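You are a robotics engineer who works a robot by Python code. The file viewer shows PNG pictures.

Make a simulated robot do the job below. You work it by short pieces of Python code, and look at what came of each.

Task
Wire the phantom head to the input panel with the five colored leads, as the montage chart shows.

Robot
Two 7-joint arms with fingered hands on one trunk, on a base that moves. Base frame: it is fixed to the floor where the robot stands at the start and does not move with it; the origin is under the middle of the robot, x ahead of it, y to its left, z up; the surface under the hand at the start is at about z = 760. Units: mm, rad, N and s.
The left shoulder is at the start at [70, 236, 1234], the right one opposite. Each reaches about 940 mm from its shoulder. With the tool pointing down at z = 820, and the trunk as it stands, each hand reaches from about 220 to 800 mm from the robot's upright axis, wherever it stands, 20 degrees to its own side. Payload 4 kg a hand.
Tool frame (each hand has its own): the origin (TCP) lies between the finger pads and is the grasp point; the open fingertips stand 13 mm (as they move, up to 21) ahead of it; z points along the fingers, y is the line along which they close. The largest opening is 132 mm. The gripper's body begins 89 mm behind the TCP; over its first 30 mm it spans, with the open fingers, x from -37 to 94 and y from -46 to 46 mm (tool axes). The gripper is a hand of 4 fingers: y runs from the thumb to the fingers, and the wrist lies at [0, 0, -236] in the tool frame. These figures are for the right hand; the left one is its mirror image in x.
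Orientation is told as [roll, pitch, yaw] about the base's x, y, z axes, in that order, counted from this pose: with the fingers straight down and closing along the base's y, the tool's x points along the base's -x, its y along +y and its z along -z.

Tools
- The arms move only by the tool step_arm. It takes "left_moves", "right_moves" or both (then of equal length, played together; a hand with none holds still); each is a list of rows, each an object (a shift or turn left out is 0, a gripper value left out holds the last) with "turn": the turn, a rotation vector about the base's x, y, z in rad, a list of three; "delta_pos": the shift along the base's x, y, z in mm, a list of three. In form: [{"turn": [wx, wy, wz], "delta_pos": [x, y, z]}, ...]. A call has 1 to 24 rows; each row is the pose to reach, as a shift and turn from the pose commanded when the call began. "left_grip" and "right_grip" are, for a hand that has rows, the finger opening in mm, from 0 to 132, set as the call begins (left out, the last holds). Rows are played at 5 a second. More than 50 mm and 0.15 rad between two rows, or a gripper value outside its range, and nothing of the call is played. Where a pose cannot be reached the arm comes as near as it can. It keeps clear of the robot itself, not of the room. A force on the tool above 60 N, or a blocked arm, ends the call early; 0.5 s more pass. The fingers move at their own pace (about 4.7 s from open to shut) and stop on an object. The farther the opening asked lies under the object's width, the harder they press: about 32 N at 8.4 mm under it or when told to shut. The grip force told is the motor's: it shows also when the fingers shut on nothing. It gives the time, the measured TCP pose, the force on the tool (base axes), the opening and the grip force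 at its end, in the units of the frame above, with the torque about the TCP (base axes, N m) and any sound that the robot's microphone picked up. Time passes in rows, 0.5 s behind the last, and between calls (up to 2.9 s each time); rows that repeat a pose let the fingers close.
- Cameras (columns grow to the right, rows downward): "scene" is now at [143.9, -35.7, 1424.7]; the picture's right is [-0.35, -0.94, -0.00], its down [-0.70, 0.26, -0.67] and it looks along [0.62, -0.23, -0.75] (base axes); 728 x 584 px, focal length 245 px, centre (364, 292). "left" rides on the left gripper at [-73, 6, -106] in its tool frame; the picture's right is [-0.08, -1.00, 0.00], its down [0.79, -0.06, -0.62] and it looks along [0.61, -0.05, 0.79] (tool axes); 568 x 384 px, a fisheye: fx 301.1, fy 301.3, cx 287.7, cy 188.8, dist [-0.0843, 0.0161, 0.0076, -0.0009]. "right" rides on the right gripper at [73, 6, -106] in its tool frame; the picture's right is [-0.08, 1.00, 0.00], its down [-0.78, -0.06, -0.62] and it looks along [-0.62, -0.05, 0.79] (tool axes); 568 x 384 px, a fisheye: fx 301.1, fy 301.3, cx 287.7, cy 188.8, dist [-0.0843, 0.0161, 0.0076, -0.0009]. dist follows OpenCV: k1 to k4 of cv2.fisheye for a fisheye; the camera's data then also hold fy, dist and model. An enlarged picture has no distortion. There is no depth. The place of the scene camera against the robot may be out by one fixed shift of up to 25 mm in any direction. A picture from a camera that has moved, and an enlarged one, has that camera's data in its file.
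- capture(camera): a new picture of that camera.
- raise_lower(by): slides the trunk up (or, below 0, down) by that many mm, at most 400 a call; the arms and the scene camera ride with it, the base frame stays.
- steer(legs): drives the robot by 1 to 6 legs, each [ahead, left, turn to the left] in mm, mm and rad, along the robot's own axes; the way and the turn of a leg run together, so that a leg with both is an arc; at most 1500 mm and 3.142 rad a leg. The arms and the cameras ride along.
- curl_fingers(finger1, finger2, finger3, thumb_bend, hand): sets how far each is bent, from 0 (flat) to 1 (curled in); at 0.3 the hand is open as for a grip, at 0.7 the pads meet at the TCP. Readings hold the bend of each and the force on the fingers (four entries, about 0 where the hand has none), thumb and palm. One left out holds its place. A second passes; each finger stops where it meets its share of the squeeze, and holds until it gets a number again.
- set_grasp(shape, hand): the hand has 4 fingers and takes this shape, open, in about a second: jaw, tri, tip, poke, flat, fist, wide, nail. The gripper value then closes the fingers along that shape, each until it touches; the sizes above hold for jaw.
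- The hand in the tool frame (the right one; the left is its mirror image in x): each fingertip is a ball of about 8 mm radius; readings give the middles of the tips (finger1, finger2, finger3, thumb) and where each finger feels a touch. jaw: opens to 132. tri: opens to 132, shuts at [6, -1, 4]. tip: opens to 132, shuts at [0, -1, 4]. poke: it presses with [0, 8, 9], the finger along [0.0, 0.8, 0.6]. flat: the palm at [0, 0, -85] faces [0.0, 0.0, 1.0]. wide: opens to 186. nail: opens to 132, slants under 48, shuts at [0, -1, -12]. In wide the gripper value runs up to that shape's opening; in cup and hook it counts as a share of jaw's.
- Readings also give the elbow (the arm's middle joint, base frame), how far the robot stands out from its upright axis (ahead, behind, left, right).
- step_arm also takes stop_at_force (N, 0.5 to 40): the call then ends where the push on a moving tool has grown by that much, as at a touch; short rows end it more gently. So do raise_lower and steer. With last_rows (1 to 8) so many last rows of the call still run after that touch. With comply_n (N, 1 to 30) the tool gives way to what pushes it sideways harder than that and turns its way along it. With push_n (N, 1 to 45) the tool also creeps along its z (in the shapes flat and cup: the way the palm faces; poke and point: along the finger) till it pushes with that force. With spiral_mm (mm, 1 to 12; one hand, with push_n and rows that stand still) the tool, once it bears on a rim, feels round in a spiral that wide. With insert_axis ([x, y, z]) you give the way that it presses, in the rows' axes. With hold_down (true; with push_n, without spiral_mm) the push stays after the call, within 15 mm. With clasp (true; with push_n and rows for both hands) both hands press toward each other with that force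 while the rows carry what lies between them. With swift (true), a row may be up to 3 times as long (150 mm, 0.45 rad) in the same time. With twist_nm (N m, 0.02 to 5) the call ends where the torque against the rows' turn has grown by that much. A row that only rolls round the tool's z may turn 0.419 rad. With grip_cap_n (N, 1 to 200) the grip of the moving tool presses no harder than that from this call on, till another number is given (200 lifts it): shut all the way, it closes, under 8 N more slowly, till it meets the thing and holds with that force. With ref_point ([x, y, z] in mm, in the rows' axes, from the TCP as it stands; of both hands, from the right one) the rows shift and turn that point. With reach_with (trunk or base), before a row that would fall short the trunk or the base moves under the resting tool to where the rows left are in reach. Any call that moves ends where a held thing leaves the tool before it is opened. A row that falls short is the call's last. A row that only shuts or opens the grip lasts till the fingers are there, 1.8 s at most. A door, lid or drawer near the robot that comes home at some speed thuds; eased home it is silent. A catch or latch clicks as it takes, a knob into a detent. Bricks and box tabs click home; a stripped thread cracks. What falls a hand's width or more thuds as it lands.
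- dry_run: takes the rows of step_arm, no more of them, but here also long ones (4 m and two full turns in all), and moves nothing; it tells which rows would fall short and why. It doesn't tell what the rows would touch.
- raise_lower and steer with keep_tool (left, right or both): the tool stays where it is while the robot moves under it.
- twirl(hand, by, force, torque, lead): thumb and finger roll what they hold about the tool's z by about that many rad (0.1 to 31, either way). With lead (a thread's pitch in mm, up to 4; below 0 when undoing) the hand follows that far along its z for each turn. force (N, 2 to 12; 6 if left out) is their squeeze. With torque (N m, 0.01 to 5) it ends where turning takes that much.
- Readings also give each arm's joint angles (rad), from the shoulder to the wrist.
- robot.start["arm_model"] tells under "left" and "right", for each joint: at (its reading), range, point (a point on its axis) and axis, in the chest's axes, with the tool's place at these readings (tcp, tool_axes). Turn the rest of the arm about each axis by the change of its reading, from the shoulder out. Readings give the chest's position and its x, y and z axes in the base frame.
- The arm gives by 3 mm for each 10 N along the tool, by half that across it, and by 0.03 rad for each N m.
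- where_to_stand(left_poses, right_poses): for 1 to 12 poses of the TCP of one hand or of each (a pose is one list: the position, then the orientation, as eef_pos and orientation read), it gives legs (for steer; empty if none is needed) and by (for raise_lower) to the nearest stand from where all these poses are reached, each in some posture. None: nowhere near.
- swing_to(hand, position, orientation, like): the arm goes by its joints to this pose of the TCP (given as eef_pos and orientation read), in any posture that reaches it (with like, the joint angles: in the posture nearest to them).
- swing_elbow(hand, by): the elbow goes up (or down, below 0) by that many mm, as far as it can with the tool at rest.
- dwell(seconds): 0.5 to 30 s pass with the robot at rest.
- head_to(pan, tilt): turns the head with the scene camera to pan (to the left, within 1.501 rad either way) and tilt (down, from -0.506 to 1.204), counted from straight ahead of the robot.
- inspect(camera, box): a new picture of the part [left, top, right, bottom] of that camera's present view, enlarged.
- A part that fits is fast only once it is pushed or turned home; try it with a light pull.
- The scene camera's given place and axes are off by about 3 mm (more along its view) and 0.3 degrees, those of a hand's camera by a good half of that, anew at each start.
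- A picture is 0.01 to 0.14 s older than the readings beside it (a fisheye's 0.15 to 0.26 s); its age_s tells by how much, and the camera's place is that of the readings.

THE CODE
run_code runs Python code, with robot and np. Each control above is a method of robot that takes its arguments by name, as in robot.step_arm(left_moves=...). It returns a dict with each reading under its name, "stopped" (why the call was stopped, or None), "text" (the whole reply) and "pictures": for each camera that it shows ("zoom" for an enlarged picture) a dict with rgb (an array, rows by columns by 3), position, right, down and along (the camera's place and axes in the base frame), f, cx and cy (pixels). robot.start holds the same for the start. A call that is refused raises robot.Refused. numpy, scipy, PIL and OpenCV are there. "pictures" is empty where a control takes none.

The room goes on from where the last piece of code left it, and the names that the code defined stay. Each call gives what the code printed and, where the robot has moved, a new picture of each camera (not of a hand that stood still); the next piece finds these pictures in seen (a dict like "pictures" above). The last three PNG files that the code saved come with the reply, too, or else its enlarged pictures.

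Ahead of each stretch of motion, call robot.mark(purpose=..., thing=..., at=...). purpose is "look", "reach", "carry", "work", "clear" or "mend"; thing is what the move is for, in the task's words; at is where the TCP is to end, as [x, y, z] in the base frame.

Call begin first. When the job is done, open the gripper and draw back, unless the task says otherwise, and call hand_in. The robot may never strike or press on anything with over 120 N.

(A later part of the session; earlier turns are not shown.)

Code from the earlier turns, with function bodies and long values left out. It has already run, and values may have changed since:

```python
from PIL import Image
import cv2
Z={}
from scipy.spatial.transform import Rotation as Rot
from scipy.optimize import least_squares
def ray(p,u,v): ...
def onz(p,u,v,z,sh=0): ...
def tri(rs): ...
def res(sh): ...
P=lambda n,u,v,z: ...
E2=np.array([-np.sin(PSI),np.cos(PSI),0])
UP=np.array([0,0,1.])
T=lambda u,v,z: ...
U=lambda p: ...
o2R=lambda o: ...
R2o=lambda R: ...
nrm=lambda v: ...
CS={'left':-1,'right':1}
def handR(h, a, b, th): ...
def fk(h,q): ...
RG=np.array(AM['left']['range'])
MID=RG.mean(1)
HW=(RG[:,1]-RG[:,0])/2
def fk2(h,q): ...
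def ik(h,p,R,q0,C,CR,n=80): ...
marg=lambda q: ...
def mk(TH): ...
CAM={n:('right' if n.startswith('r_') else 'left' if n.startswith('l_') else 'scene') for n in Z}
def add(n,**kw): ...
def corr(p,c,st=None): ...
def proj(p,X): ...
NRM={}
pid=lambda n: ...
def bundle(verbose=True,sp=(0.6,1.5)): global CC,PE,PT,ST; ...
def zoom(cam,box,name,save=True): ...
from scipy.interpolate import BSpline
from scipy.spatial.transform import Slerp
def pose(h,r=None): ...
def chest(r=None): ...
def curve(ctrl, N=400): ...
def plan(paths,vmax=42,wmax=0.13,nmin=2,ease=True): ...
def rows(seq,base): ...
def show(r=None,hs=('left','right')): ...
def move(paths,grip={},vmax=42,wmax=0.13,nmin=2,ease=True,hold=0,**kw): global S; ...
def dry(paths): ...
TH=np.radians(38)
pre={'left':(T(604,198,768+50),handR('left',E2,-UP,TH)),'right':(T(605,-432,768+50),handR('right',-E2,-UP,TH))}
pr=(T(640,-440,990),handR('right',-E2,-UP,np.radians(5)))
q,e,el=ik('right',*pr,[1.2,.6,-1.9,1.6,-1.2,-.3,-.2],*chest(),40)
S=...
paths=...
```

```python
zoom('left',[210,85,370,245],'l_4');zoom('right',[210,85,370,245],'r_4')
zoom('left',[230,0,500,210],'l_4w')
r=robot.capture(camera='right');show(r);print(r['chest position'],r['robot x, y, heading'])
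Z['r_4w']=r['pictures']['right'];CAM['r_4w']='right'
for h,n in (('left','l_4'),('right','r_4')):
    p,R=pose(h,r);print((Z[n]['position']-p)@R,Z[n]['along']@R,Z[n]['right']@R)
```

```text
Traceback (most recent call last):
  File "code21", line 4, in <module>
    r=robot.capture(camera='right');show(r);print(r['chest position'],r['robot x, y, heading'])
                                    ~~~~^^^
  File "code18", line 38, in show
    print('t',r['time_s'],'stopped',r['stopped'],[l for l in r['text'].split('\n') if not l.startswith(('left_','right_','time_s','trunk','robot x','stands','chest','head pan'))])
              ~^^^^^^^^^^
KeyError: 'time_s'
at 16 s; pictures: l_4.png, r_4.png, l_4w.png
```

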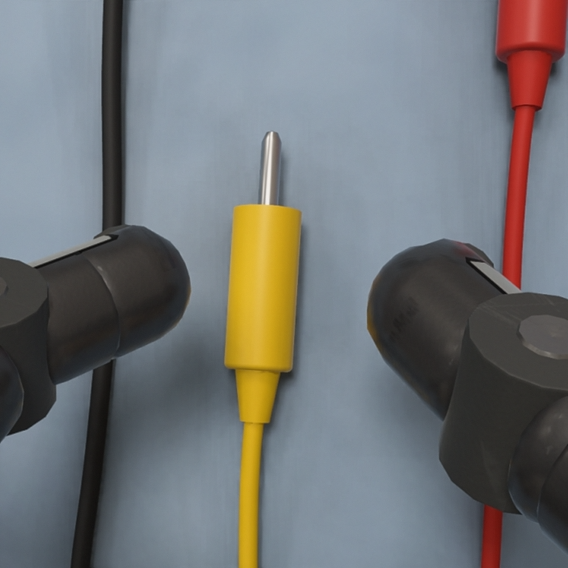

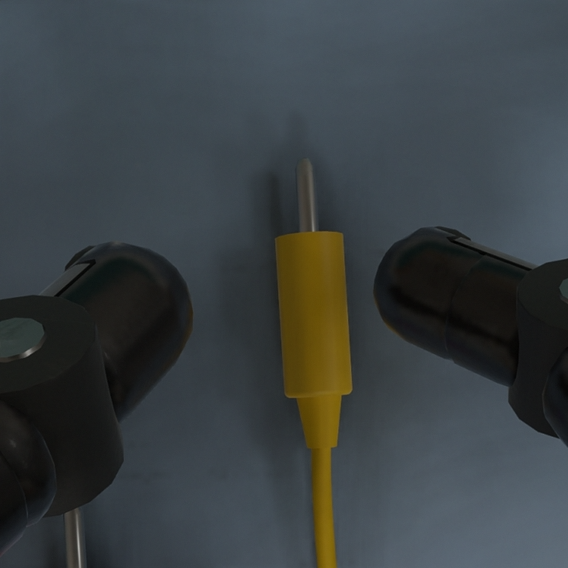

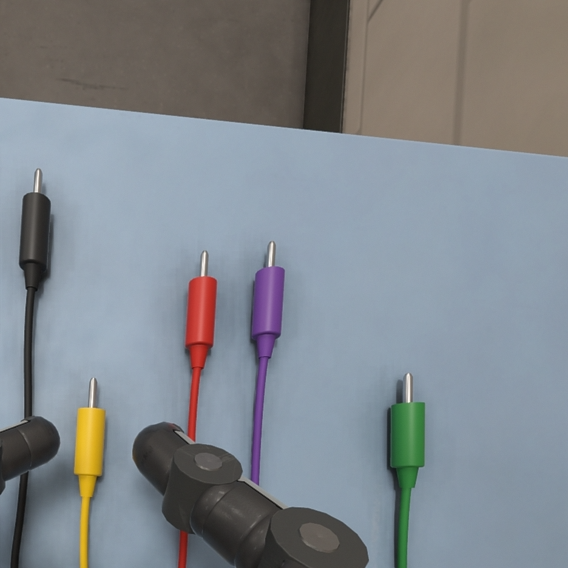

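```python
def camR(p):
    R=np.array([p['right'],p['down'],p['along']],float).T;u_,s_,vt=np.linalg.svd(R);return u_@vt
MOUNT={}
for h in ('left','right'):
    p,R=pose(h,robot.start);c=robot.start['pictures'][h]
    print(h,(c['position']-p)@R)
    p,R=pose(h);c=S['pictures'].get(h)
    if c is not None:
        print((c['position']-p)@R);MOUNT[h]=((c['position']-p)@R,R.T@camR(c))
    c=Z[h[0]+'_4'];print((c['position']-p)@R)
print(S['chest position'],S['robot x, y, heading'],S['chest axes'])
add('r_3',gR=(118.5,111),pR=(308,187),rR=(353.5,172),yR=(426.5,62),kR=(471,208),REF=(110.5,437.5),_6=(130,482.5),_5=(147,522.5))
add('l_4',yL=(272.5,131));add('r_4',yR=(305,158))
add('l_4w',kL=(39,168),rL=(205,250),pL=(272.5,240.5),gL=(408.5,373))
bundle()
```

```text
left [ -71.981    5.382 -104.806]
[ -72.612    4.64  -105.965]
right [  72.115    5.715 -107.445]
[  73.668    3.99  -108.392]
[228.2, -137.3, 1425.0] [221.6, -134.8, -0.29] [[0.9582, -0.286, -0.0034], [0.286, 0.9582, 0.0005], [0.0031, -0.0014, 1.0]]
48.828168355853606
[[19.412  0.187  8.016 -1.572 -1.675  2.568]
 [-0.336  0.516  0.158 -1.824  0.406  3.958]
 [-1.29  -1.648 -0.019  2.214 -2.182 -1.624]] [ 0.693 -0.516 -0.437  0.624  0.035 -1.213]
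left [627.9  17.6 937.4] [-0.2  0.1  0.2 -0.3 -0.2 -0.5]
left [ 746.3 -338.3 1395.7] [ 0.1 -0.  -0.2 -0.1  0.3  1.5]
right [ 366.9 -465.7 1179. ] [-0.  -0.   0.2 -0.3  0.   0.4]
right [ 443.6 -689.5 1366.8] [ 0.2 -0.  -3.1 -0.4 -1.3 -0.6]
right [ 456.7 -573.2  940.4] [-0.1 -0.4 -0.1  0.4 -0.1 -0. ]
right [ 469.4 -663.5 1101.5] [-0.2  0.3  0.9  0.8  0.7 -0.2]
scene [ 143.9  -35.7 1424.7] [ 0.   4.  -5.1 -0.2  0.2 -0.2]
scene [ 352.8 -213.6 1614.6] [ 0.  -0.   0.1  0.1 -0.3  0.4]
1 [ 895.4 -142.2  808.4] [0.03, 0.06, 0.03]
2 [ 895.4 -190.2  808.4] [0.22, 0.04, 0.13]
3 [ 895.3 -238.3  808.4] [0.1, 0.26, 0.05, 0.15]
4 [ 895.1 -286.4  808.4] [0.08, 0.28, 0.11, 0.38]
5 [ 837.6 -142.   808.4] [0.19, 0.05, 0.25, 0.1, 0.21]
6 [ 837.4 -190.1  808.4] [0.25, 0.1, 0.07, 0.13]
REF [ 837.3 -238.1  808.4] [0.13, 0.02, 0.1, 0.22, 0.23]
GND [ 837.1 -286.3  808.4] [0.18, 0.28, 0.07, 0.37]
kR [ 573.3 -377.2  764.6] [0.67, 0.28, 0.09, 0.49, 0.55]
yR [ 601.8 -464.   764.9] [0.3, 0.13, 0.05, 0.13, 0.55, 0.22, 0.24]
rR [ 646.5 -405.8  765. ] [0.06, 0.26, 0.12, 0.95, 0.29, 0.13]
pR [ 675.8 -399.   765.1] [0.35, 0.26, 0.42, 0.51, 0.16, 1.29]
kL [574.5 320.8 765.2] [0.08, 0.13, 0.29, 0.42, 0.04]
yL [602.8 233.8 765.4] [0.03, 0.21, 0.3, 0.09, 0.07]
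rL [647.9 292.3 764.9] [0.12, 0.05, 0.12, 0.15, 0.08]
pL [677.4 299.  765. ] [0.06, 0.08, 0.18, 0.13, 0.23]
gL [742.4 245.7 765.3] [0.12, 0.28, 0.12, 0.37, 0.12, 0.32]
gR [ 780.4 -451.4  764.7] [0.43, 0.29, 0.81, 0.56, 0.38]
Cz [876.2  65.8 961.3] [0.26, 0.03, 0.13]
C3 [878.2  14.7 947.1] [0.19, 0.17, 0.08]
F3 [804.3  35.5 941.2] [0.35, 0.17, 0.26, 0.17]
C4 [878.2 117.1 947.5] [0.14, 0.08]
F4 [804.4  95.9 941.9] [0.1, 0.06, 0.04]
C3 [878.2  14.7 947.1] [-0.183 -0.242  0.953] 17.6
Cz [876.2  65.8 961.3] [-0.118  0.037  0.992] 7.1
C4 [878.2 117.1 947.5] [-0.112  0.309  0.944] 19.2
F3 [804.3  35.5 941.2] [-0.42  -0.146  0.896] 26.4
F4 [804.4  95.9 941.9] [-0.427  0.178  0.886] 27.6
at 16 s; pictures: none, as the robot has not moved
```

```python
for h in ('left','right'):
    s=CS[h]
    rr=nrm([-0.078,s*0.997,0]);al=nrm([-s*0.6145,-0.048,0.7875]);al=nrm(al-rr*(rr@al));dn=np.cross(al,rr)
    MOUNT[h]=(np.array([s*73.,6,-106]),np.array([rr,dn,al]).T)
    p,R=pose(h,robot.start);print(h,(R.T@camR(robot.start['pictures'][h])).T.round(4),MOUNT[h][1].T)
def toolcam(h,p):
    q=dict(p);o,R=MOUNT[h];q.update(position=o,right=R[:,0],down=R[:,1],along=R[:,2]);return q
def campose(h,p):
    o,Rm=MOUNT[h];R=camR(p)@Rm.T;return p['position']-R@o,R
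for h in ('left','right'):
    n=h[0]+'_4';q=toolcam(h,Z[n]);im=Z[n]['rgb'].copy()
    p,R=campose(h,Z[n]);print(h,U(p),U(pose(h)[0]),Rot.from_matrix(R@pose(h)[1].T).as_rotvec(),q['f'],U(campose(h,seen[h])[0]))
    for i,rad in ((1,8),(3,9.5)):
        X=np.array(S[h+'_fingertips'][i]);uv=proj(q,X);rp=rad*q['f']/((X-q['position'])@q['along']);print(uv,rp)
        cv2.circle(im,tuple((uv*8).astype(int)),int(rp*8),(0,255,0),1,cv2.LINE_AA,3)
    Image.fromarray(im).save(n+'o.png')
```

```text
left [[-0.079 -0.997 -0.001]
 [ 0.785 -0.061 -0.616]
 [ 0.614 -0.05   0.788]] [[-0.078 -0.997  0.   ]
 [ 0.785 -0.061 -0.616]
 [ 0.614 -0.048  0.787]]
right [[-0.078  0.997  0.001]
 [-0.785 -0.061 -0.617]
 [-0.615 -0.049  0.787]] [[-0.078  0.997  0.   ]
 [-0.785 -0.061 -0.616]
 [-0.614 -0.048  0.787]]
left [603.807 200.507 808.924] [602.675 200.812 809.2  ] [0.    0.002 0.002] 983.0 [603.807 200.507 808.924]
[130.187 283.468] 59.888985572941166
[430.247 306.809] 70.45635457487471
right [ 605.305 -430.763  811.989] [ 602.889 -431.976  809.7  ] [ 0.001 -0.004 -0.002] 983.0 [ 605.305 -430.763  811.989]
[428.704 284.355] 59.795450444361016
[110.536 311.551] 70.65393390319127
at 16 s; pictures: l_4o.png, r_4o.png
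```

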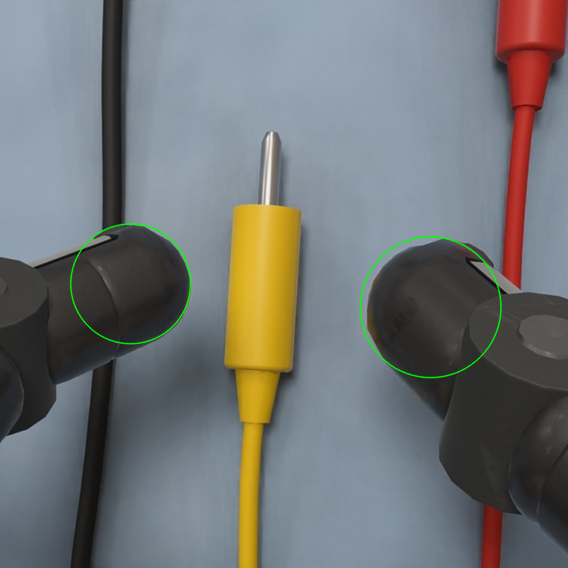

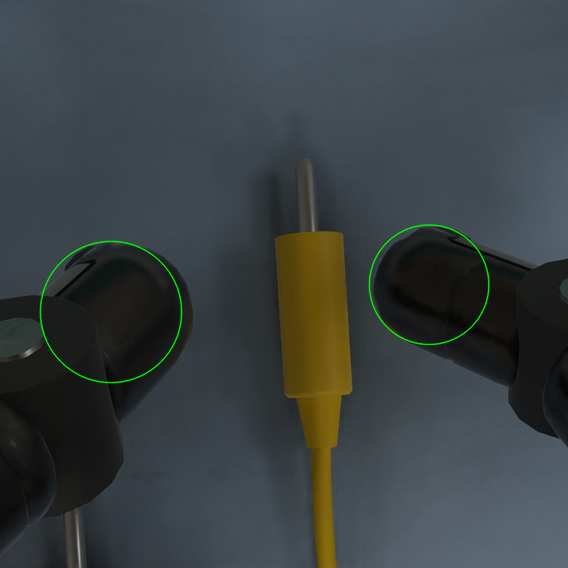

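```python
CAL={'left':np.array([-0.5,-0.3,0,0,0,2.]),'right':np.array([-1.1,-0.3,0,0,0,-1.5])}
CUR={}
_pose=pose
def pose(h,r=None):
    if r is None and h in CUR and CUR[h][0]==S['time_s']: return CUR[h][1]
    return _pose(h,r)
def look(h,name,box=(210,85,370,245),save=True):
    p=zoom(h,box,name,save);CUR[h]=(S['time_s'],campose(h,p));return corr(p,CAL[h])
PINCH=np.array([0,0,4.2]);ZT=759.5
def grasp_pose(h,front,back,th,dz=0,d=17):
    a=nrm((front-back)*[1,1,0]);c=(front+back)/2+a*(14-d);R=handR(h,a,-UP,th)
    c[2]=ZT+8.75+dz
    return c-R@PINCH,R
G={}
for h,f,b in (('left',(267.5,207),(259,369)),('right',(309.5,235),(318.5,393))):
    n=h[0]+'_4';CUR[h]=(S['time_s'],campose(h,Z[n]));c=corr(Z[n],CAL[h])
    F,B=onz(c,*f,ZT+6),onz(c,*b,ZT+6);print(U(F),U(B),np.linalg.norm(F-B))
    G[h]=grasp_pose(h,F,B,TH,0.0);print(U(G[h][0]),U(G[h][0]-pose(h)[0]))
robot.mark(purpose='reach',thing='yellow lead',at=list(G['left'][0]))
move({h:[(G[h][0]+UP*20,G[h][1]),G[h]] for h in G},grip={'left':20,'right':20},vmax=8)
look('left','l_5');look('right','r_5')
for h in G: print(U(pose(h)[0]-G[h][0]))
```

```text
[602.534 221.873 765.5  ] [602.727 193.5   765.5  ] 28.373719058365495
[602.668 202.101 771.56 ] [ -1.139   1.594 -37.364]
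[ 601.272 -447.743  765.5  ] [ 601.446 -419.581  765.5  ] 28.16247782140456
[ 601.393 -428.077  771.56 ] [ -3.912   2.686 -40.43 ]
t 18.3 stopped None ["left joints allow a turn about the tool's z of: [2.967, -3.142]", "right joints allow a turn about the tool's z of: [3.316, -2.793]"]
  left [603.6 202.  774.1] F [-0.3  0.3  9.3] w 20.4 g 0.1 [0.0, 1.0, 0.0, 0.1, 8.0, 0.1] [-0.5, 17.9, 5.0] [0.1, -17.7, 3.3] q [1.114, 0.073, -2.456, 1.346, -1.297, -0.346, 0.014]
  right [ 600.8 -429.   775.1] F [ 1.1 -2.2 16.5] w 21.3 g 0.2 [0.0, 1.5, 0.0, 0.1, 14.7, 0.0] [0.0, 18.6, 5.4] [0.3, -19.7, 2.4] q [1.061, 0.372, -2.295, 1.403, -1.302, -0.595, -0.199]
  err left [ 0.9 -0.1  2.5] [ 0.005 -0.004  0.002] rows 7
  err right [-0.6 -0.9  3.5] [-0.007 -0.009  0.004] rows 7
[0.97  1.73  2.939]
[ 0.394 -0.245  3.669]
at 18 s; pictures: scene, right, left, l_5.png, r_5.png
```

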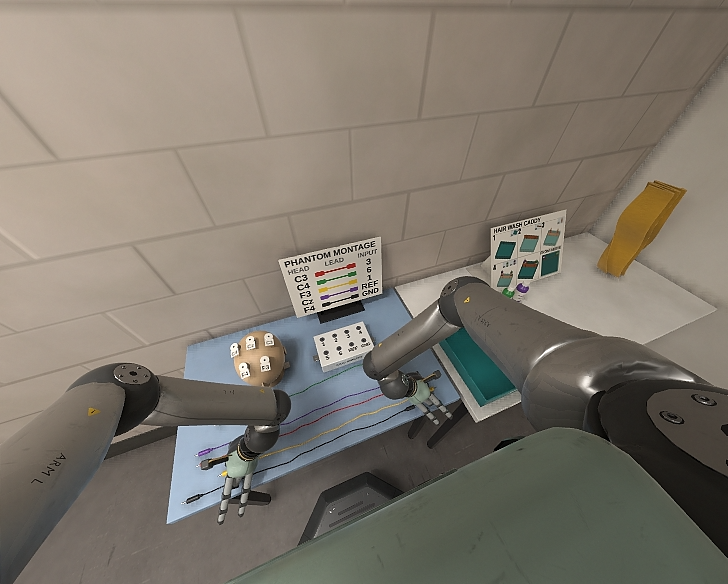

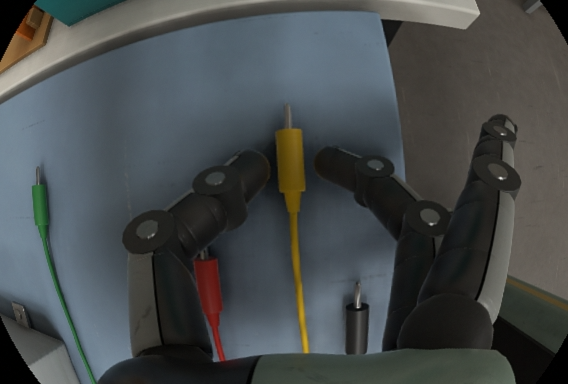

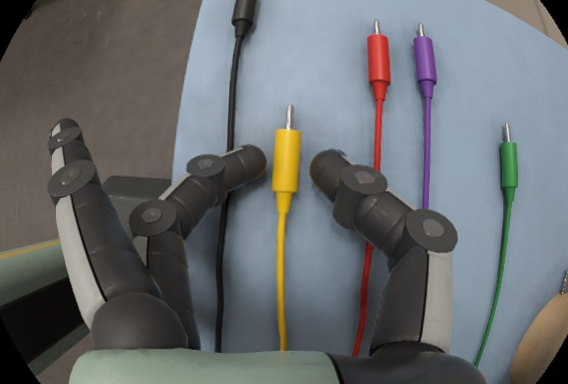

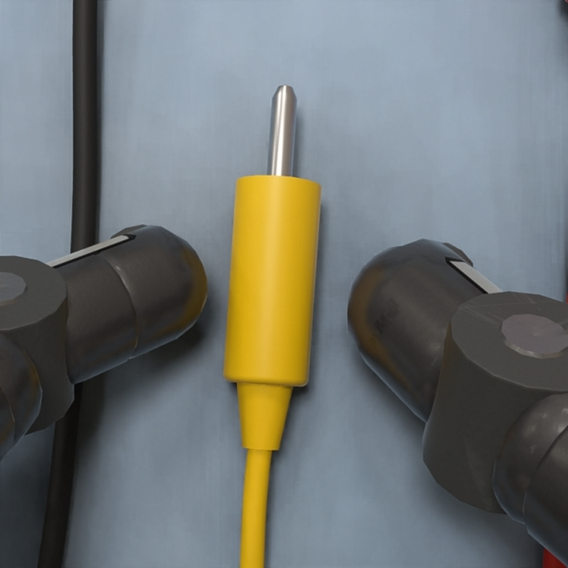

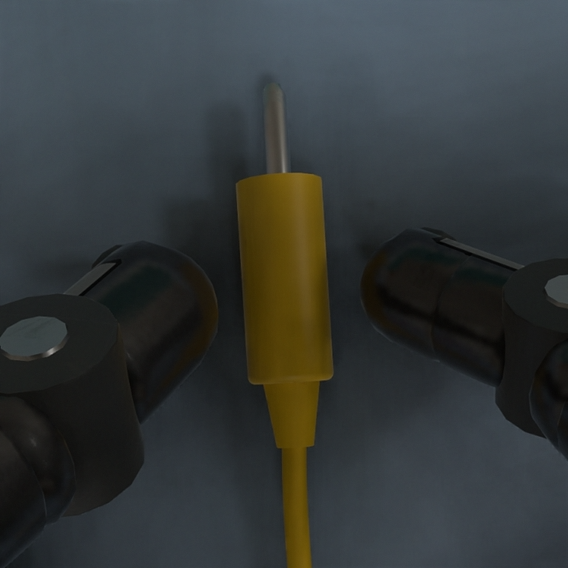

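```python
zoom('left',[250,0,530,220],'l_5w');zoom('right',[20,90,380,330],'r_5w')
ims=[]
for n,idx in (('r_f',((0,8),(1,8),(2,8))),('r_t',((3,9.5),))):
    q=corr(toolcam('right',Z[n]),CAL['right']);im=Z[n]['rgb'].copy()
    for i,rad in idx:
        X=np.array(robot.start['right_fingertips'][i]);d=nrm(X-q['position']);e1=nrm(np.cross(d,UP));e2=np.cross(d,e1)
        t=np.linspace(0,2*np.pi,40);uv=proj(q,X+rad*(np.outer(np.cos(t),e1)+np.outer(np.sin(t),e2)))
        cv2.polylines(im,[(uv*8).astype(np.int32)],True,(0,255,0),1,cv2.LINE_AA,3)
    ims.append(im)
Image.fromarray(np.hstack(ims)).save('tips.png')
print(S['text'])
```

```text
time_s: 18.3
left_eef_pos: [636.0, 24.8, 774.1]
left_orientation: [-0.005, -0.668, 1.299]
left_force: [-0.2, 0.4, 9.3]
left_ft_torque: [-0.01, -0.16, 0.01]
left_width: 20.4
left_grasp_force: 0.1
left_shape: tip
left_bend: [0.01, 0.64, 0.01, 0.64]
left_finger forces: [0.0, 1.0, 0.0, 0.1, 8.0, 0.1]
left_fingertips: [[-23.0, 101.8, -12.0], [-0.5, 17.9, 5.0], [23.7, 102.3, -11.3], [0.1, -17.7, 3.3]]
left_touch: [-, [4.7, 16.8, 14.0], -, [5.8, -21.2, 14.7]]
left_joint angles: [1.114, 0.073, -2.456, 1.346, -1.297, -0.346, 0.014]
left_elbow: [648.4, -9.9, 1250.0]
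right_eef_pos: [456.5, -580.1, 775.1]
right_orientation: [-0.011, 0.67, 1.278]
right_force: [0.4, -2.4, 16.5]
right_ft_torque: [-0.16, -0.27, -0.04]
right_width: 21.3
right_grasp_force: 0.2
right_shape: tip
right_bend: [0.05, 0.64, 0.05, 0.64]
right_finger forces: [0.0, 1.5, 0.0, 0.1, 14.7, 0.0]
right_fingertips: [[23.2, 96.9, -8.5], [0.0, 18.6, 5.4], [-22.9, 97.2, -7.3], [0.3, -19.7, 2.4]]
right_touch: [-, [-5.9, 16.7, 13.7], -, [-5.4, -20.8, 14.6]]
right_joint angles: [1.061, 0.372, -2.295, 1.403, -1.302, -0.595, -0.199]
right_elbow: [464.2, -559.0, 1247.1]
left joints allow a turn about the tool's z of: [2.967, -3.142]
right joints allow a turn about the tool's z of: [3.316, -2.793]
trunk travel left (down, up): [-904.0, 36.0]
robot x, y, heading: [221.6, -134.8, -0.29]
stands out: [454.0, 288.0, 318.0, 424.0]
chest position: [225.4, -137.4, 1425.7]
chest axes: [[0.9583, -0.2859, -0.0016], [0.2859, 0.9583, 0.0], [0.0016, -0.0004, 1.0]]
head pan, tilt: [-0.353, 0.84]
at 18 s; pictures: l_5w.png, r_5w.png, tips.png
```

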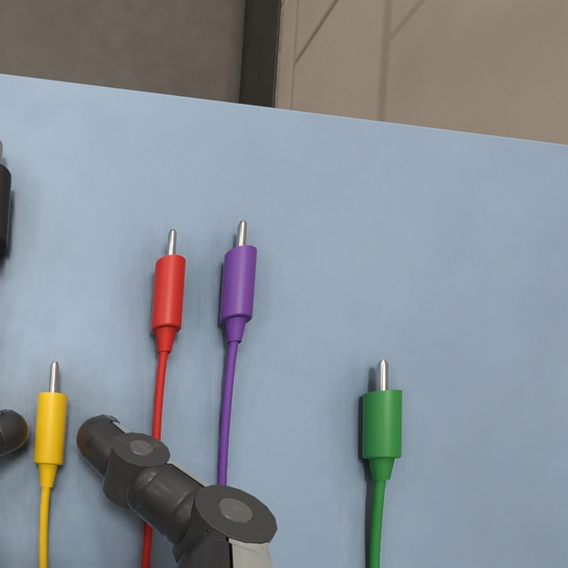

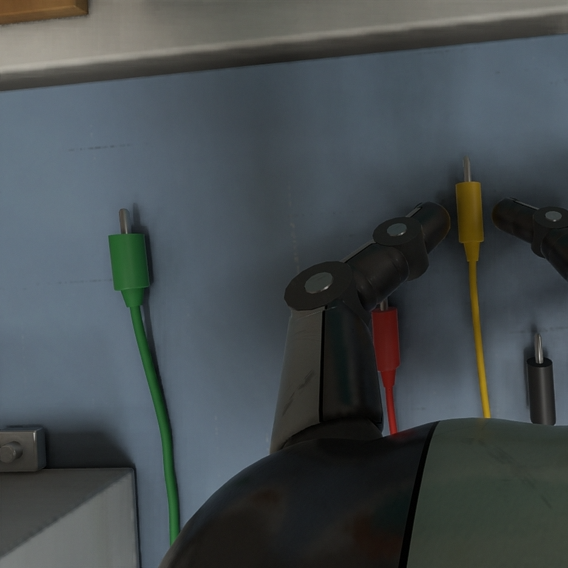

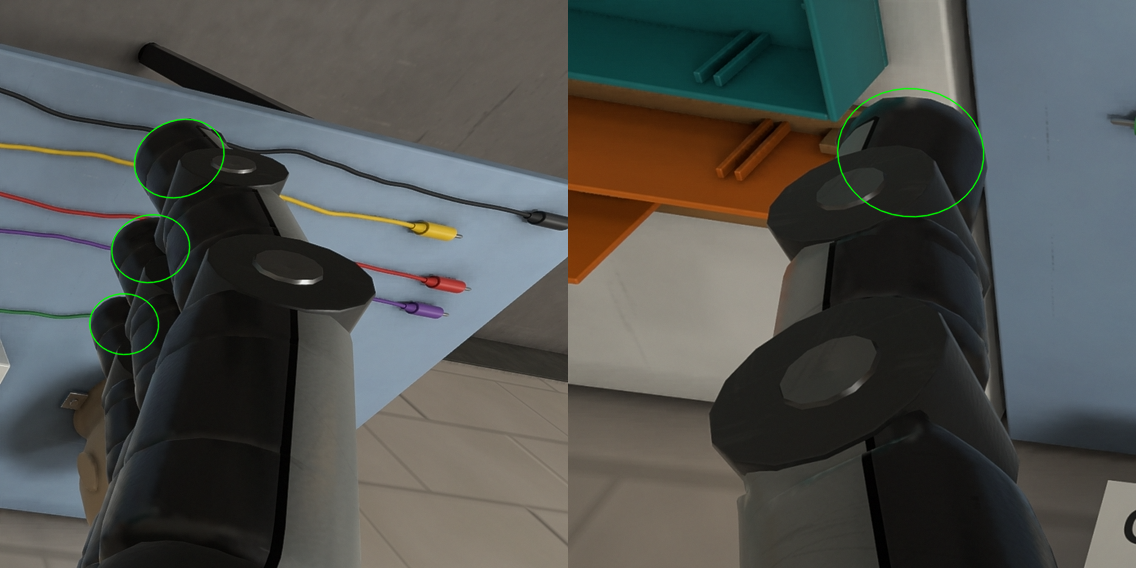

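```python
def step(d,n=1,grip={},hold=0,**kw):
    global S
    a={}
    for h,v in d.items():
        dp,tw=(v if isinstance(v,tuple) else (v,np.zeros(3)))
        fr=list(np.arange(1,n+1)/n)+[1]*hold
        a[h+'_moves']=[{'delta_pos':[float(x*f) for x in dp],'turn':[float(x*f) for x in tw]} for f in fr]
    a.update({h+'_grip':g for h,g in grip.items()})
    S=robot.step_arm(**a,**kw);show(hs=list(d));return S
def show(r=None,hs=('left','right')):
    r=r or S
    print('t',r['time_s'],'stopped',r['stopped'],[l for l in r['text'].split('\n') if not l.startswith(('left_','right_','left joints','right joints','time_s','trunk','robot x','stands','chest','head pan'))])
    for h in hs:
        print(' ',h,U(r[h+'_eef_pos']).round(1),'F',U(r[h+'_force']).round(1),'w',r[h+'_width'],'g',r[h+'_grasp_force'],r[h+'_finger forces'],r[h+'_fingertips'][1],r[h+'_fingertips'][3],'touch',r.get(h+'_touch'),'q',r[h+'_joint angles'])
step({'left':UP*1.0,'right':UP*2.6},n=2,hold=3,grip={'left':0,'right':0},grip_cap_n=15)
look('left','l_6');look('right','r_6');
```

```text
t 19.8 stopped None []
  left [604.1 201.6 774.5] F [1.8 0.8 7. ] w 5.9 g 15.4 [0.0, 11.7, 0.0, 0.0, 15.0, 0.0] [-0.2, 8.1, 3.8] [-0.3, -13.0, 2.8] touch [None, [1.5, 2.7, 5.9], None, [2.8, -7.9, 7.2]] q [1.117, 0.075, -2.456, 1.353, -1.3, -0.349, 0.019]
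  right [ 602.2 -429.2  775. ] F [ 2.2 -1.   8.7] w 5.9 g 14.6 [0.1, 11.2, 0.0, 0.0, 16.0, 0.1] [-0.1, 7.5, 4.3] [0.5, -12.5, 2.9] touch [None, [-2.4, 3.2, 5.8], None, [-3.2, -9.3, 8.9]] q [1.065, 0.375, -2.293, 1.412, -1.306, -0.595, -0.197]
at 20 s; pictures: scene, right, left, l_6.png, r_6.png
```

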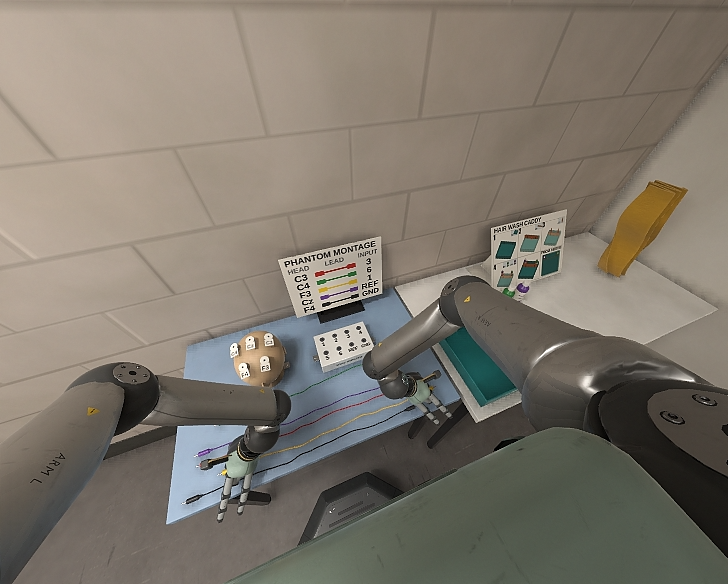

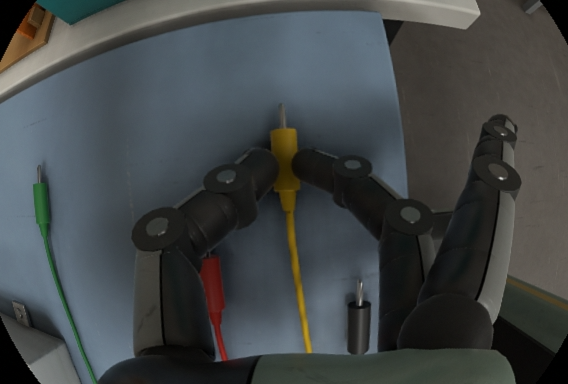

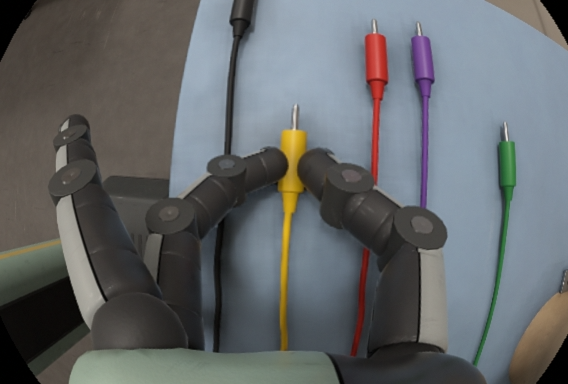

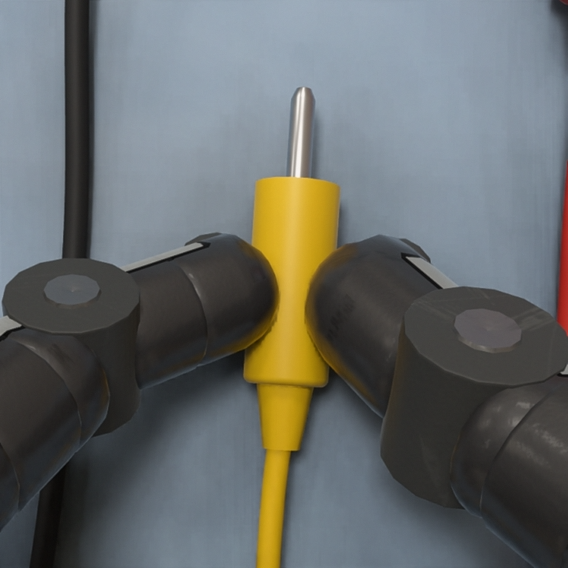

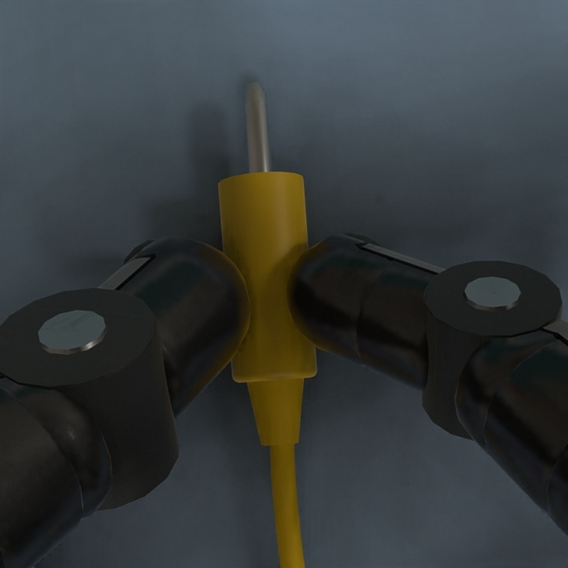

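```python
robot.mark(purpose='carry',thing='yellow lead',at=list(PT['F3']+NRM['F3']*20))
step({'left':UP*8,'right':UP*8},n=3)
look('left','l_7');look('right','r_7');
```

```text
t 20.9 stopped None []
  left [601.2 201.2 780.9] F [-0.7 -0.5  1.6] w 4.6 g 1.0 [0.0, 0.0, 0.1, 0.0, 0.0, 0.0] [0.5, 4.2, 2.4] [0.5, -9.1, 0.8] touch None q [1.131, 0.084, -2.449, 1.382, -1.309, -0.347, 0.028]
  right [ 601.1 -428.6  780.8] F [-0.8 -0.   1.2] w 3.4 g 7.2 [0.1, 0.1, 0.1, 0.1, 0.1, 0.0] [0.3, 3.6, 3.4] [-0.4, -7.4, 2.7] touch None q [1.077, 0.386, -2.288, 1.44, -1.319, -0.592, -0.188]
at 21 s; pictures: scene, right, left, l_7.png, r_7.png
```

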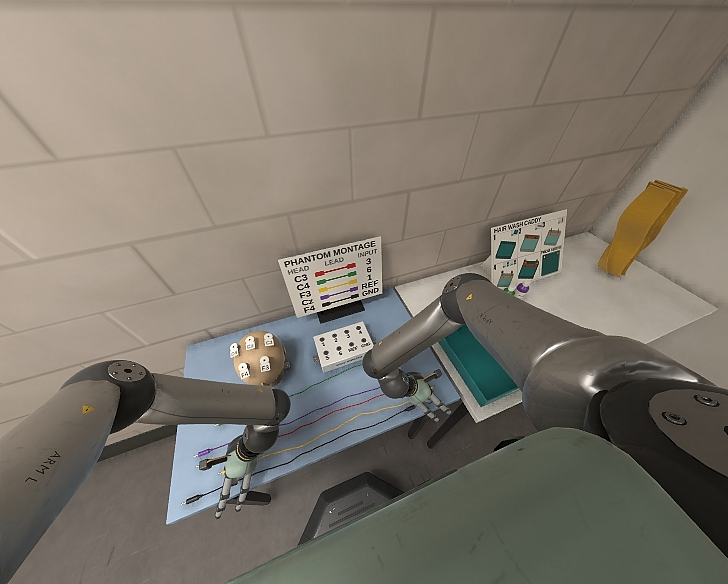

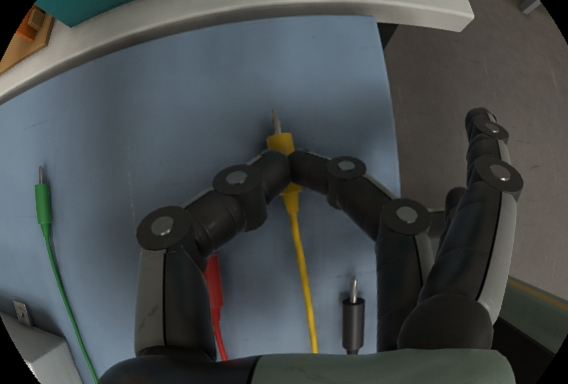

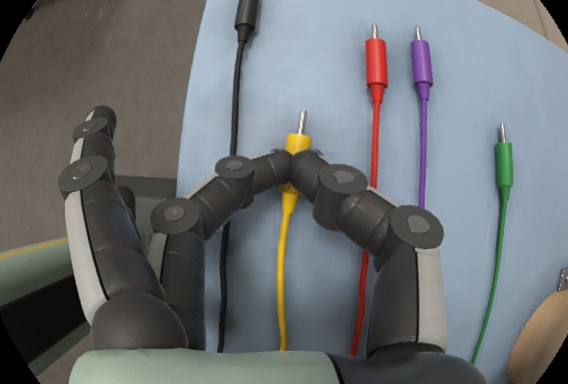

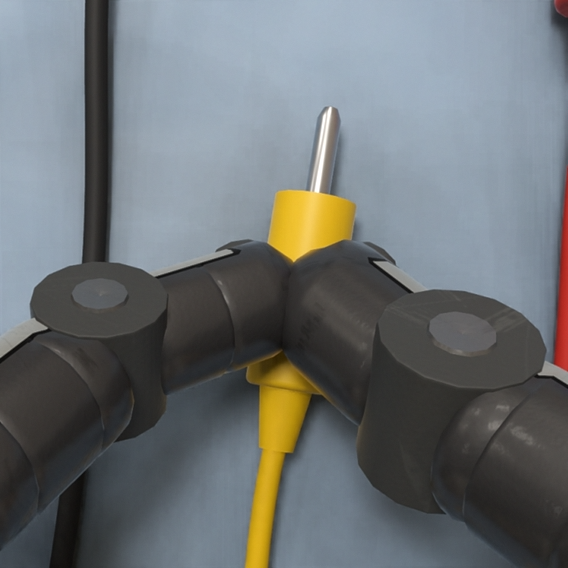

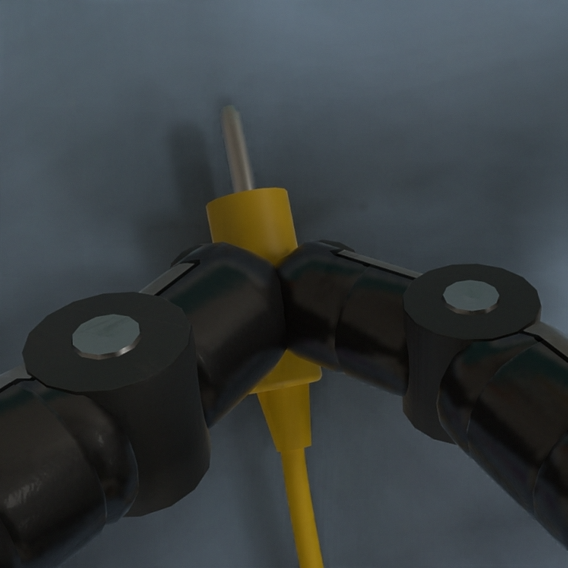

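```python
robot.mark(purpose='mend',thing='yellow lead',at=list(pose('left')[0]+UP*25))
step({'left':UP*25,'right':UP*25},n=2)
S=robot.set_grasp(shape='nail',hand='left');S=robot.set_grasp(shape='nail',hand='right');show()
R1={'left':handR('left',E2,-UP,np.radians(15)),'right':handR('right',-E2,-UP,np.radians(15))}
move({'left':[(T(605,208,790),R1['left'])],'right':[(T(604,-434,790),R1['right'])]},grip={'left':20,'right':20},nmin=16,grip_cap_n=200)
look('left','l_8',(170,70,400,300));look('right','r_8',(170,70,400,300));print(S['left_fingertips'],S['right_fingertips'])
```

```text
t 21.7 stopped stopped in row 2 (left hand): the held thing left the tool; the commanded pose is now the measured one ['stopped in row 2 (left hand): the held thing left the tool; the commanded pose is now the measured one']
  left [602.1 202.1 802. ] F [ 0.5 -0.2  0.1] w 0.1 g 2.5 [0.1, 0.0, 0.1, 0.0, 0.1, 0.1] [-0.2, 5.9, 6.3] [-0.1, -9.4, 3.0] touch None q [1.178, 0.11, -2.429, 1.473, -1.347, -0.351, 0.07]
  right [ 600.  -428.5  799.9] F [ 0.2 -0.3  0.5] w 0.0 g 15.2 [0.0, 0.0, 0.0, 0.0, 0.0, 0.1] [-0.2, 5.2, 4.2] [-0.3, -7.2, 3.0] touch None q [1.115, 0.414, -2.276, 1.522, -1.37, -0.595, -0.145]
t 23.6 stopped None []
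  left [602.3 202.  802.2] F [ 0.  -0.1  0.3] w 130.8 g 0.0 [0.1, 0.0, 0.0, 0.0, 0.0, 0.1] [0.4, 74.2, 5.3] [0.1, -76.6, 3.0] touch None q [1.178, 0.108, -2.429, 1.471, -1.347, -0.349, 0.07]
  right [ 600.  -428.5  800.1] F [1.2 0.3 0.9] w 131.8 g 0.0 [0.1, 0.0, 0.0, 0.1, 0.1, 0.1] [0.8, 71.0, 6.6] [0.3, -69.6, 6.7] touch None q [1.115, 0.414, -2.276, 1.52, -1.372, -0.593, -0.143]
t 27.4 stopped None []
  left [604.8 207.1 790.4] F [ 0.1 -0.5 -0.4] w 19.4 g 0.1 [0.1, 0.1, 0.1, 0.0, 0.1, 0.1] [-0.2, 18.2, -11.0] [0.4, -20.2, -11.6] touch None q [1.15, 0.607, -2.175, 1.712, -1.018, -0.574, -0.412]
  right [ 604.4 -434.2  791.4] F [ 0.1  0.8 -0.3] w 19.2 g 0.0 [0.1, 0.0, 0.0, 0.1, 0.0, 0.1] [-0.3, 17.7, -11.0] [0.3, -19.3, -12.9] touch None q [1.133, 0.838, -2.14, 1.707, -0.911, -0.578, -0.703]
  err left [-0.2 -0.9  0.4] [-0.001 -0.005 -0.001] rows 16
  err right [ 0.4 -0.2  1.4] [-0.    -0.002  0.002] rows 16
[[-22.8, 103.0, -13.4], [-0.2, 18.2, -11.0], [23.5, 103.5, -12.4], [0.4, -20.2, -11.6]] [[22.5, 100.8, -13.1], [-0.3, 17.7, -11.0], [-23.4, 103.1, -13.2], [0.3, -19.3, -12.9]]
at 27 s; pictures: scene, right, left, l_8.png, r_8.png
```

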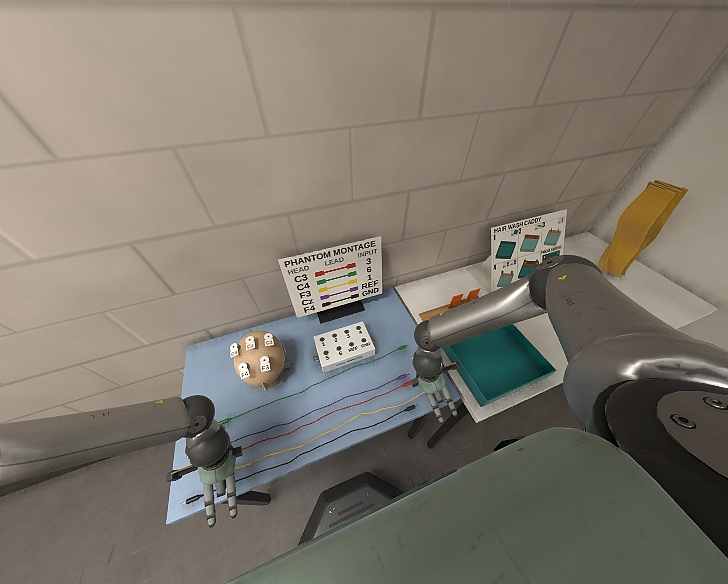

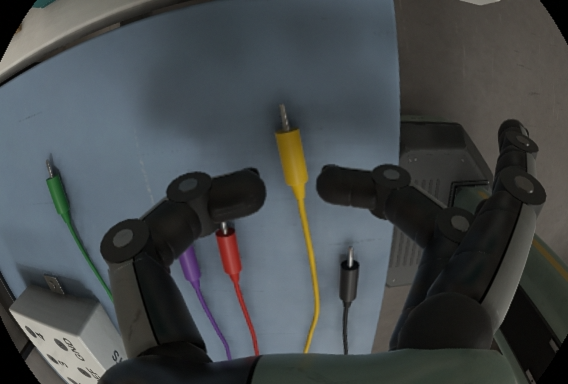

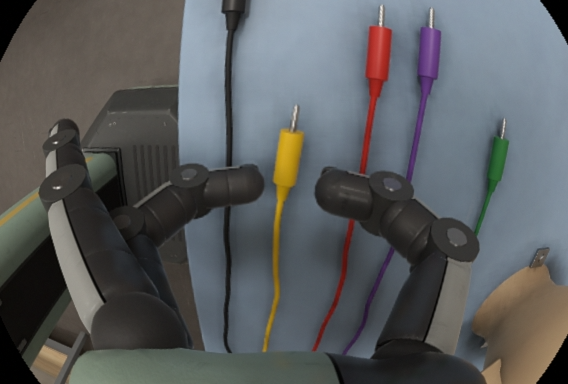

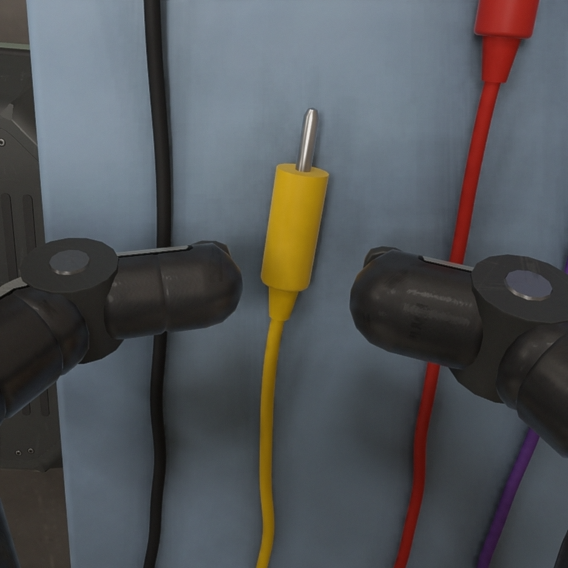

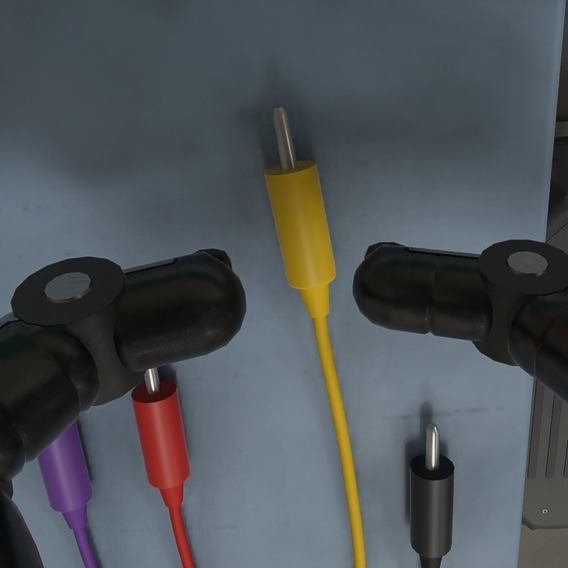

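```python
C,CR=chest()
for dz in (0,34):
 for thd in (55,60,65):
  out=[]
  for h,p,a in (('left',(604,202,772),E2),('left',(604,202,790),E2),('left',(615,260,772),E2),('left',(575,290,772),E2),('right',(603,-430,772),-E2),('right',(615,-370,772),-E2),('right',(574,-345,772),-E2)):
    best=(-1,0)
    for q0 in ([1.0,.1,-2.4,1.3,-1.3,-.5,0],):
        q,e,el=ik(h,T(*p),handR(h,a,-UP,np.radians(thd)),q0,C+UP*dz,CR,80)
    out.append((round(marg(q),2),round(e,1)))
  print(dz,thd,[tuple(map(float,o)) for o in out])
# block on the back of the hand: triangulate by mirror symmetry
pl_=(np.array([671.0,-322.3,1290.9]),o2R([0.003,0.004,-0.29]));pr_=(np.array([508.8,-712.8,1262.5]),o2R([0.003,0.004,-0.29]))
def tray(n,ps,uv,s):
    o,d=ray(corr(Z[n],CC[0]),*uv);m=np.array([s,1,1]);return ((o-ps[0])@ps[1])*m,(d@ps[1])*m
for nm,a,b in (('blk low +y',(317,292),(313,148)),('blk up +y',(294,212),(340,76)),('f3tip',(122,487),(115,414)),('f1tip',(112,409),(175,480))):
    print(nm,tri([tray('lhand',pl_,a,-1),tray('rhand',pr_,b,1)]))
for uv in [(548,275),(560,323),(655,290),(640,250)]:
    o,d=tray('rhand',pr_,uv,1);print(uv,[(o+d*(x-o[0])/d[0]).round() for x in (70,90)])
```

```text
0 55 [(0.0, 29.2), (0.0, 31.9), (0.0, 14.0), (0.0, 4.4), (0.0, 7.1), (0.0, 23.4), (0.0, 26.3)]
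0 60 [(0.0, 46.7), (0.0, 68.7), (0.0, 68.0), (0.0, 27.4), (0.0, 33.2), (0.0, 47.7), (0.0, 68.1)]
0 65 [(0.03, 0.0), (0.0, 53.2), (0.0, 11.0), (0.0, 78.1), (0.0, 15.5), (0.03, 0.0), (0.0, 43.5)]
34 55 [(0.04, 0.0), (0.0, 62.2), (0.0, 2.5), (0.0, 17.1), (0.0, 7.5), (0.05, 0.0), (0.0, 36.9)]
34 60 [(0.21, 0.0), (0.03, 0.0), (0.31, 0.0), (0.0, 19.6), (0.13, 0.0), (0.28, 0.0), (0.18, 0.0)]
34 65 [(0.22, 0.0), (0.1, 0.0), (0.28, 0.0), (0.19, 0.0), (0.31, 0.0), (0.27, 0.0), (0.15, 0.0)]
blk low +y (array([ -53.674,    7.328, -104.665]), [array([-0.549,  0.886,  0.703]), array([ 0.549, -0.886, -0.703])])
blk up +y (array([ -54.672,    7.093, -135.403]), [array([-0.715,  1.17 ,  1.074]), array([ 0.715, -1.17 , -1.074])])
f3tip (array([-20.59 , 101.082, -10.36 ]), [array([-0.06 ,  0.093,  0.031]), array([ 0.06 , -0.093, -0.031])])
f1tip (array([ 26.578, 103.468, -11.136]), [array([ 0.191, -0.298, -0.125]), array([-0.191,  0.298,  0.125])])
(548, 275) [array([  70.,   17., -118.]), array([  90.,   52., -138.])]
(560, 323) [array([ 70.,  -7., -92.]), array([  90.,   30., -114.])]
(655, 290) [array([ 70., -51., -96.]), array([  90.,  -10., -118.])]
(640, 250) [array([  70.,  -25., -119.]), array([  90.,   14., -139.])]
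at 27 s; pictures: none, as the robot has not moved
```

```python
def ik(h,p,R,q0,C,CR,n=None):
    p=CR.T@(p-C);R=CR.T@R
    def f(q):
        a,b,_,_=fk2(h,q)
        return np.r_[a-p,300*Rot.from_matrix(b@R.T).as_rotvec(),2*((q-MID)/HW)**4]
    s=least_squares(f,np.clip(q0,RG[:,0]+1e-3,RG[:,1]-1e-3),bounds=(RG[:,0],RG[:,1]),max_nfev=150)
    return s.x,np.linalg.norm(s.fun[:6]),CR@fk2(h,s.x)[2][3]+C
for dz in (0,34):
 for thd in (50,60):
  for h,p,a in (('left',(604,202,772),E2),('left',(604,202,790),E2),('left',(575,290,772),E2),('right',(603,-430,772),-E2),('right',(574,-345,772),-E2)):
    q,e,el=ik(h,T(*p),handR(h,a,-UP,np.radians(thd)),[1.0,.1,-2.4,1.3,-1.3,-.5,0],C+UP*dz,CR)
    print(dz,thd,h,p,q,round(marg(q),2),round(e,1),U(el).round())
TH=np.radians(60)
dry({'left':[(T(604,202,785),handR('left',E2,-UP,TH*.8)),(T(604,202,772),handR('left',E2,-UP,TH))],'right':[(T(603,-430,785),handR('right',-E2,-UP,TH*.8)),(T(603,-430,772),handR('right',-E2,-UP,TH))]})
```

```text
0 50 left (604, 202, 772) [ 0.97  -0.098 -2.494  1.014 -1.466 -0.274 -0.035] 0.0 0.0 [ 593.  114. 1209.]
0 50 left (604, 202, 790) [ 1.038 -0.099 -2.529  1.128 -1.466 -0.225  0.034] 0.0 0.0 [ 607.  114. 1227.]
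0 50 left (575, 290, 772) [ 0.989  0.139 -2.468  1.237 -1.43  -0.449  0.009] 0.04 0.0 [ 600.  195. 1213.]
0 50 right (603, -430, 772) [ 0.987  0.151 -2.408  1.143 -1.425 -0.476 -0.116] 0.04 0.0 [ 597. -336. 1214.]
0 50 right (574, -345, 772) [ 0.97  -0.084 -2.517  1.121 -1.466 -0.291  0.059] 0.0 0.0 [ 591. -257. 1209.]
0 60 left (604, 202, 772) [ 0.85  -0.179 -2.566  0.725 -1.466 -0.232 -0.16 ] 0.0 35.8 [ 561.   88. 1181.]
0 60 left (604, 202, 790) [ 0.975 -0.132 -2.566  0.973 -1.466 -0.198 -0.042] 0.0 42.1 [ 592.  104. 1211.]
0 60 left (575, 290, 772) [ 0.894  0.003 -2.566  0.979 -1.466 -0.336 -0.032] 0.0 16.8 [ 578.  151. 1186.]
0 60 right (603, -430, 772) [ 0.884 -0.028 -2.566  0.854 -1.466 -0.327 -0.135] 0.0 8.1 [ 573. -277. 1185.]
0 60 right (574, -345, 772) [ 0.885 -0.139 -2.566  0.904 -1.466 -0.247 -0.04 ] 0.0 38.5 [ 569. -239. 1188.]
34 50 left (604, 202, 772) [ 0.811 -0.087 -2.318  0.735 -1.466 -0.465 -0.236] 0.0 0.1 [ 558.  114. 1206.]
34 50 left (604, 202, 790) [ 0.903 -0.095 -2.442  0.897 -1.466 -0.336 -0.112] 0.0 0.0 [ 579.  114. 1227.]
34 50 left (575, 290, 772) [ 0.847  0.163 -2.302  1.024 -1.426 -0.595 -0.163] 0.04 0.0 [ 570.  200. 1213.]
34 50 right (603, -430, 772) [ 0.821  0.183 -2.161  0.912 -1.42  -0.689 -0.331] 0.05 0.0 [ 563. -342. 1210.]
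34 50 right (574, -345, 772) [ 0.829 -0.071 -2.393  0.877 -1.466 -0.433 -0.109] 0.0 0.0 [ 560. -258. 1209.]
34 60 left (604, 202, 772) [ 0.396  0.093 -1.114  0.713 -0.947 -1.801 -1.23 ] 0.21 0.0 [ 471.  171. 1142.]
34 60 left (604, 202, 790) [ 0.596 -0.308 -2.141  0.07  -1.466 -0.713 -0.583] 0.0 1.4 [ 491.   37. 1182.]
34 60 left (575, 290, 772) [ 0.736 -0.063 -2.521  0.663 -1.466 -0.391 -0.181] 0.0 0.1 [ 537.  127. 1185.]
34 60 right (603, -430, 772) [ 0.364  0.323 -1.143  0.919 -0.852 -1.732 -1.356] 0.28 0.0 [ 453. -387. 1147.]
34 60 right (574, -345, 772) [ 0.294  0.242 -1.24   1.018 -0.367 -1.861 -1.702] 0.15 0.0 [ 431. -358. 1132.]
rows 8 left hand would fall short: row 7, 8 (row 7: joint 3, 5 at its end (1 is at the shoulder); short by 3.0 mm and 0.105 rad; another posture of the arm reaches the last pose; with reach_with the robot looks for a place from which the rows are in reach)
left fingertips at the last pose, as now bent (base frame): [[536.0, 53.0, 798.0], [615.0, 20.0, 777.0], [529.0, 31.0, 759.0], [651.0, 9.0, 778.0]]
right fingertips at the last pose, as now bent (base frame): [[359.0, -553.0, 796.0], [443.0, -567.0, 776.0], [365.0, -530.0, 757.0], [479.0, -576.0, 777.0]]
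at 27 s; pictures: scene
```

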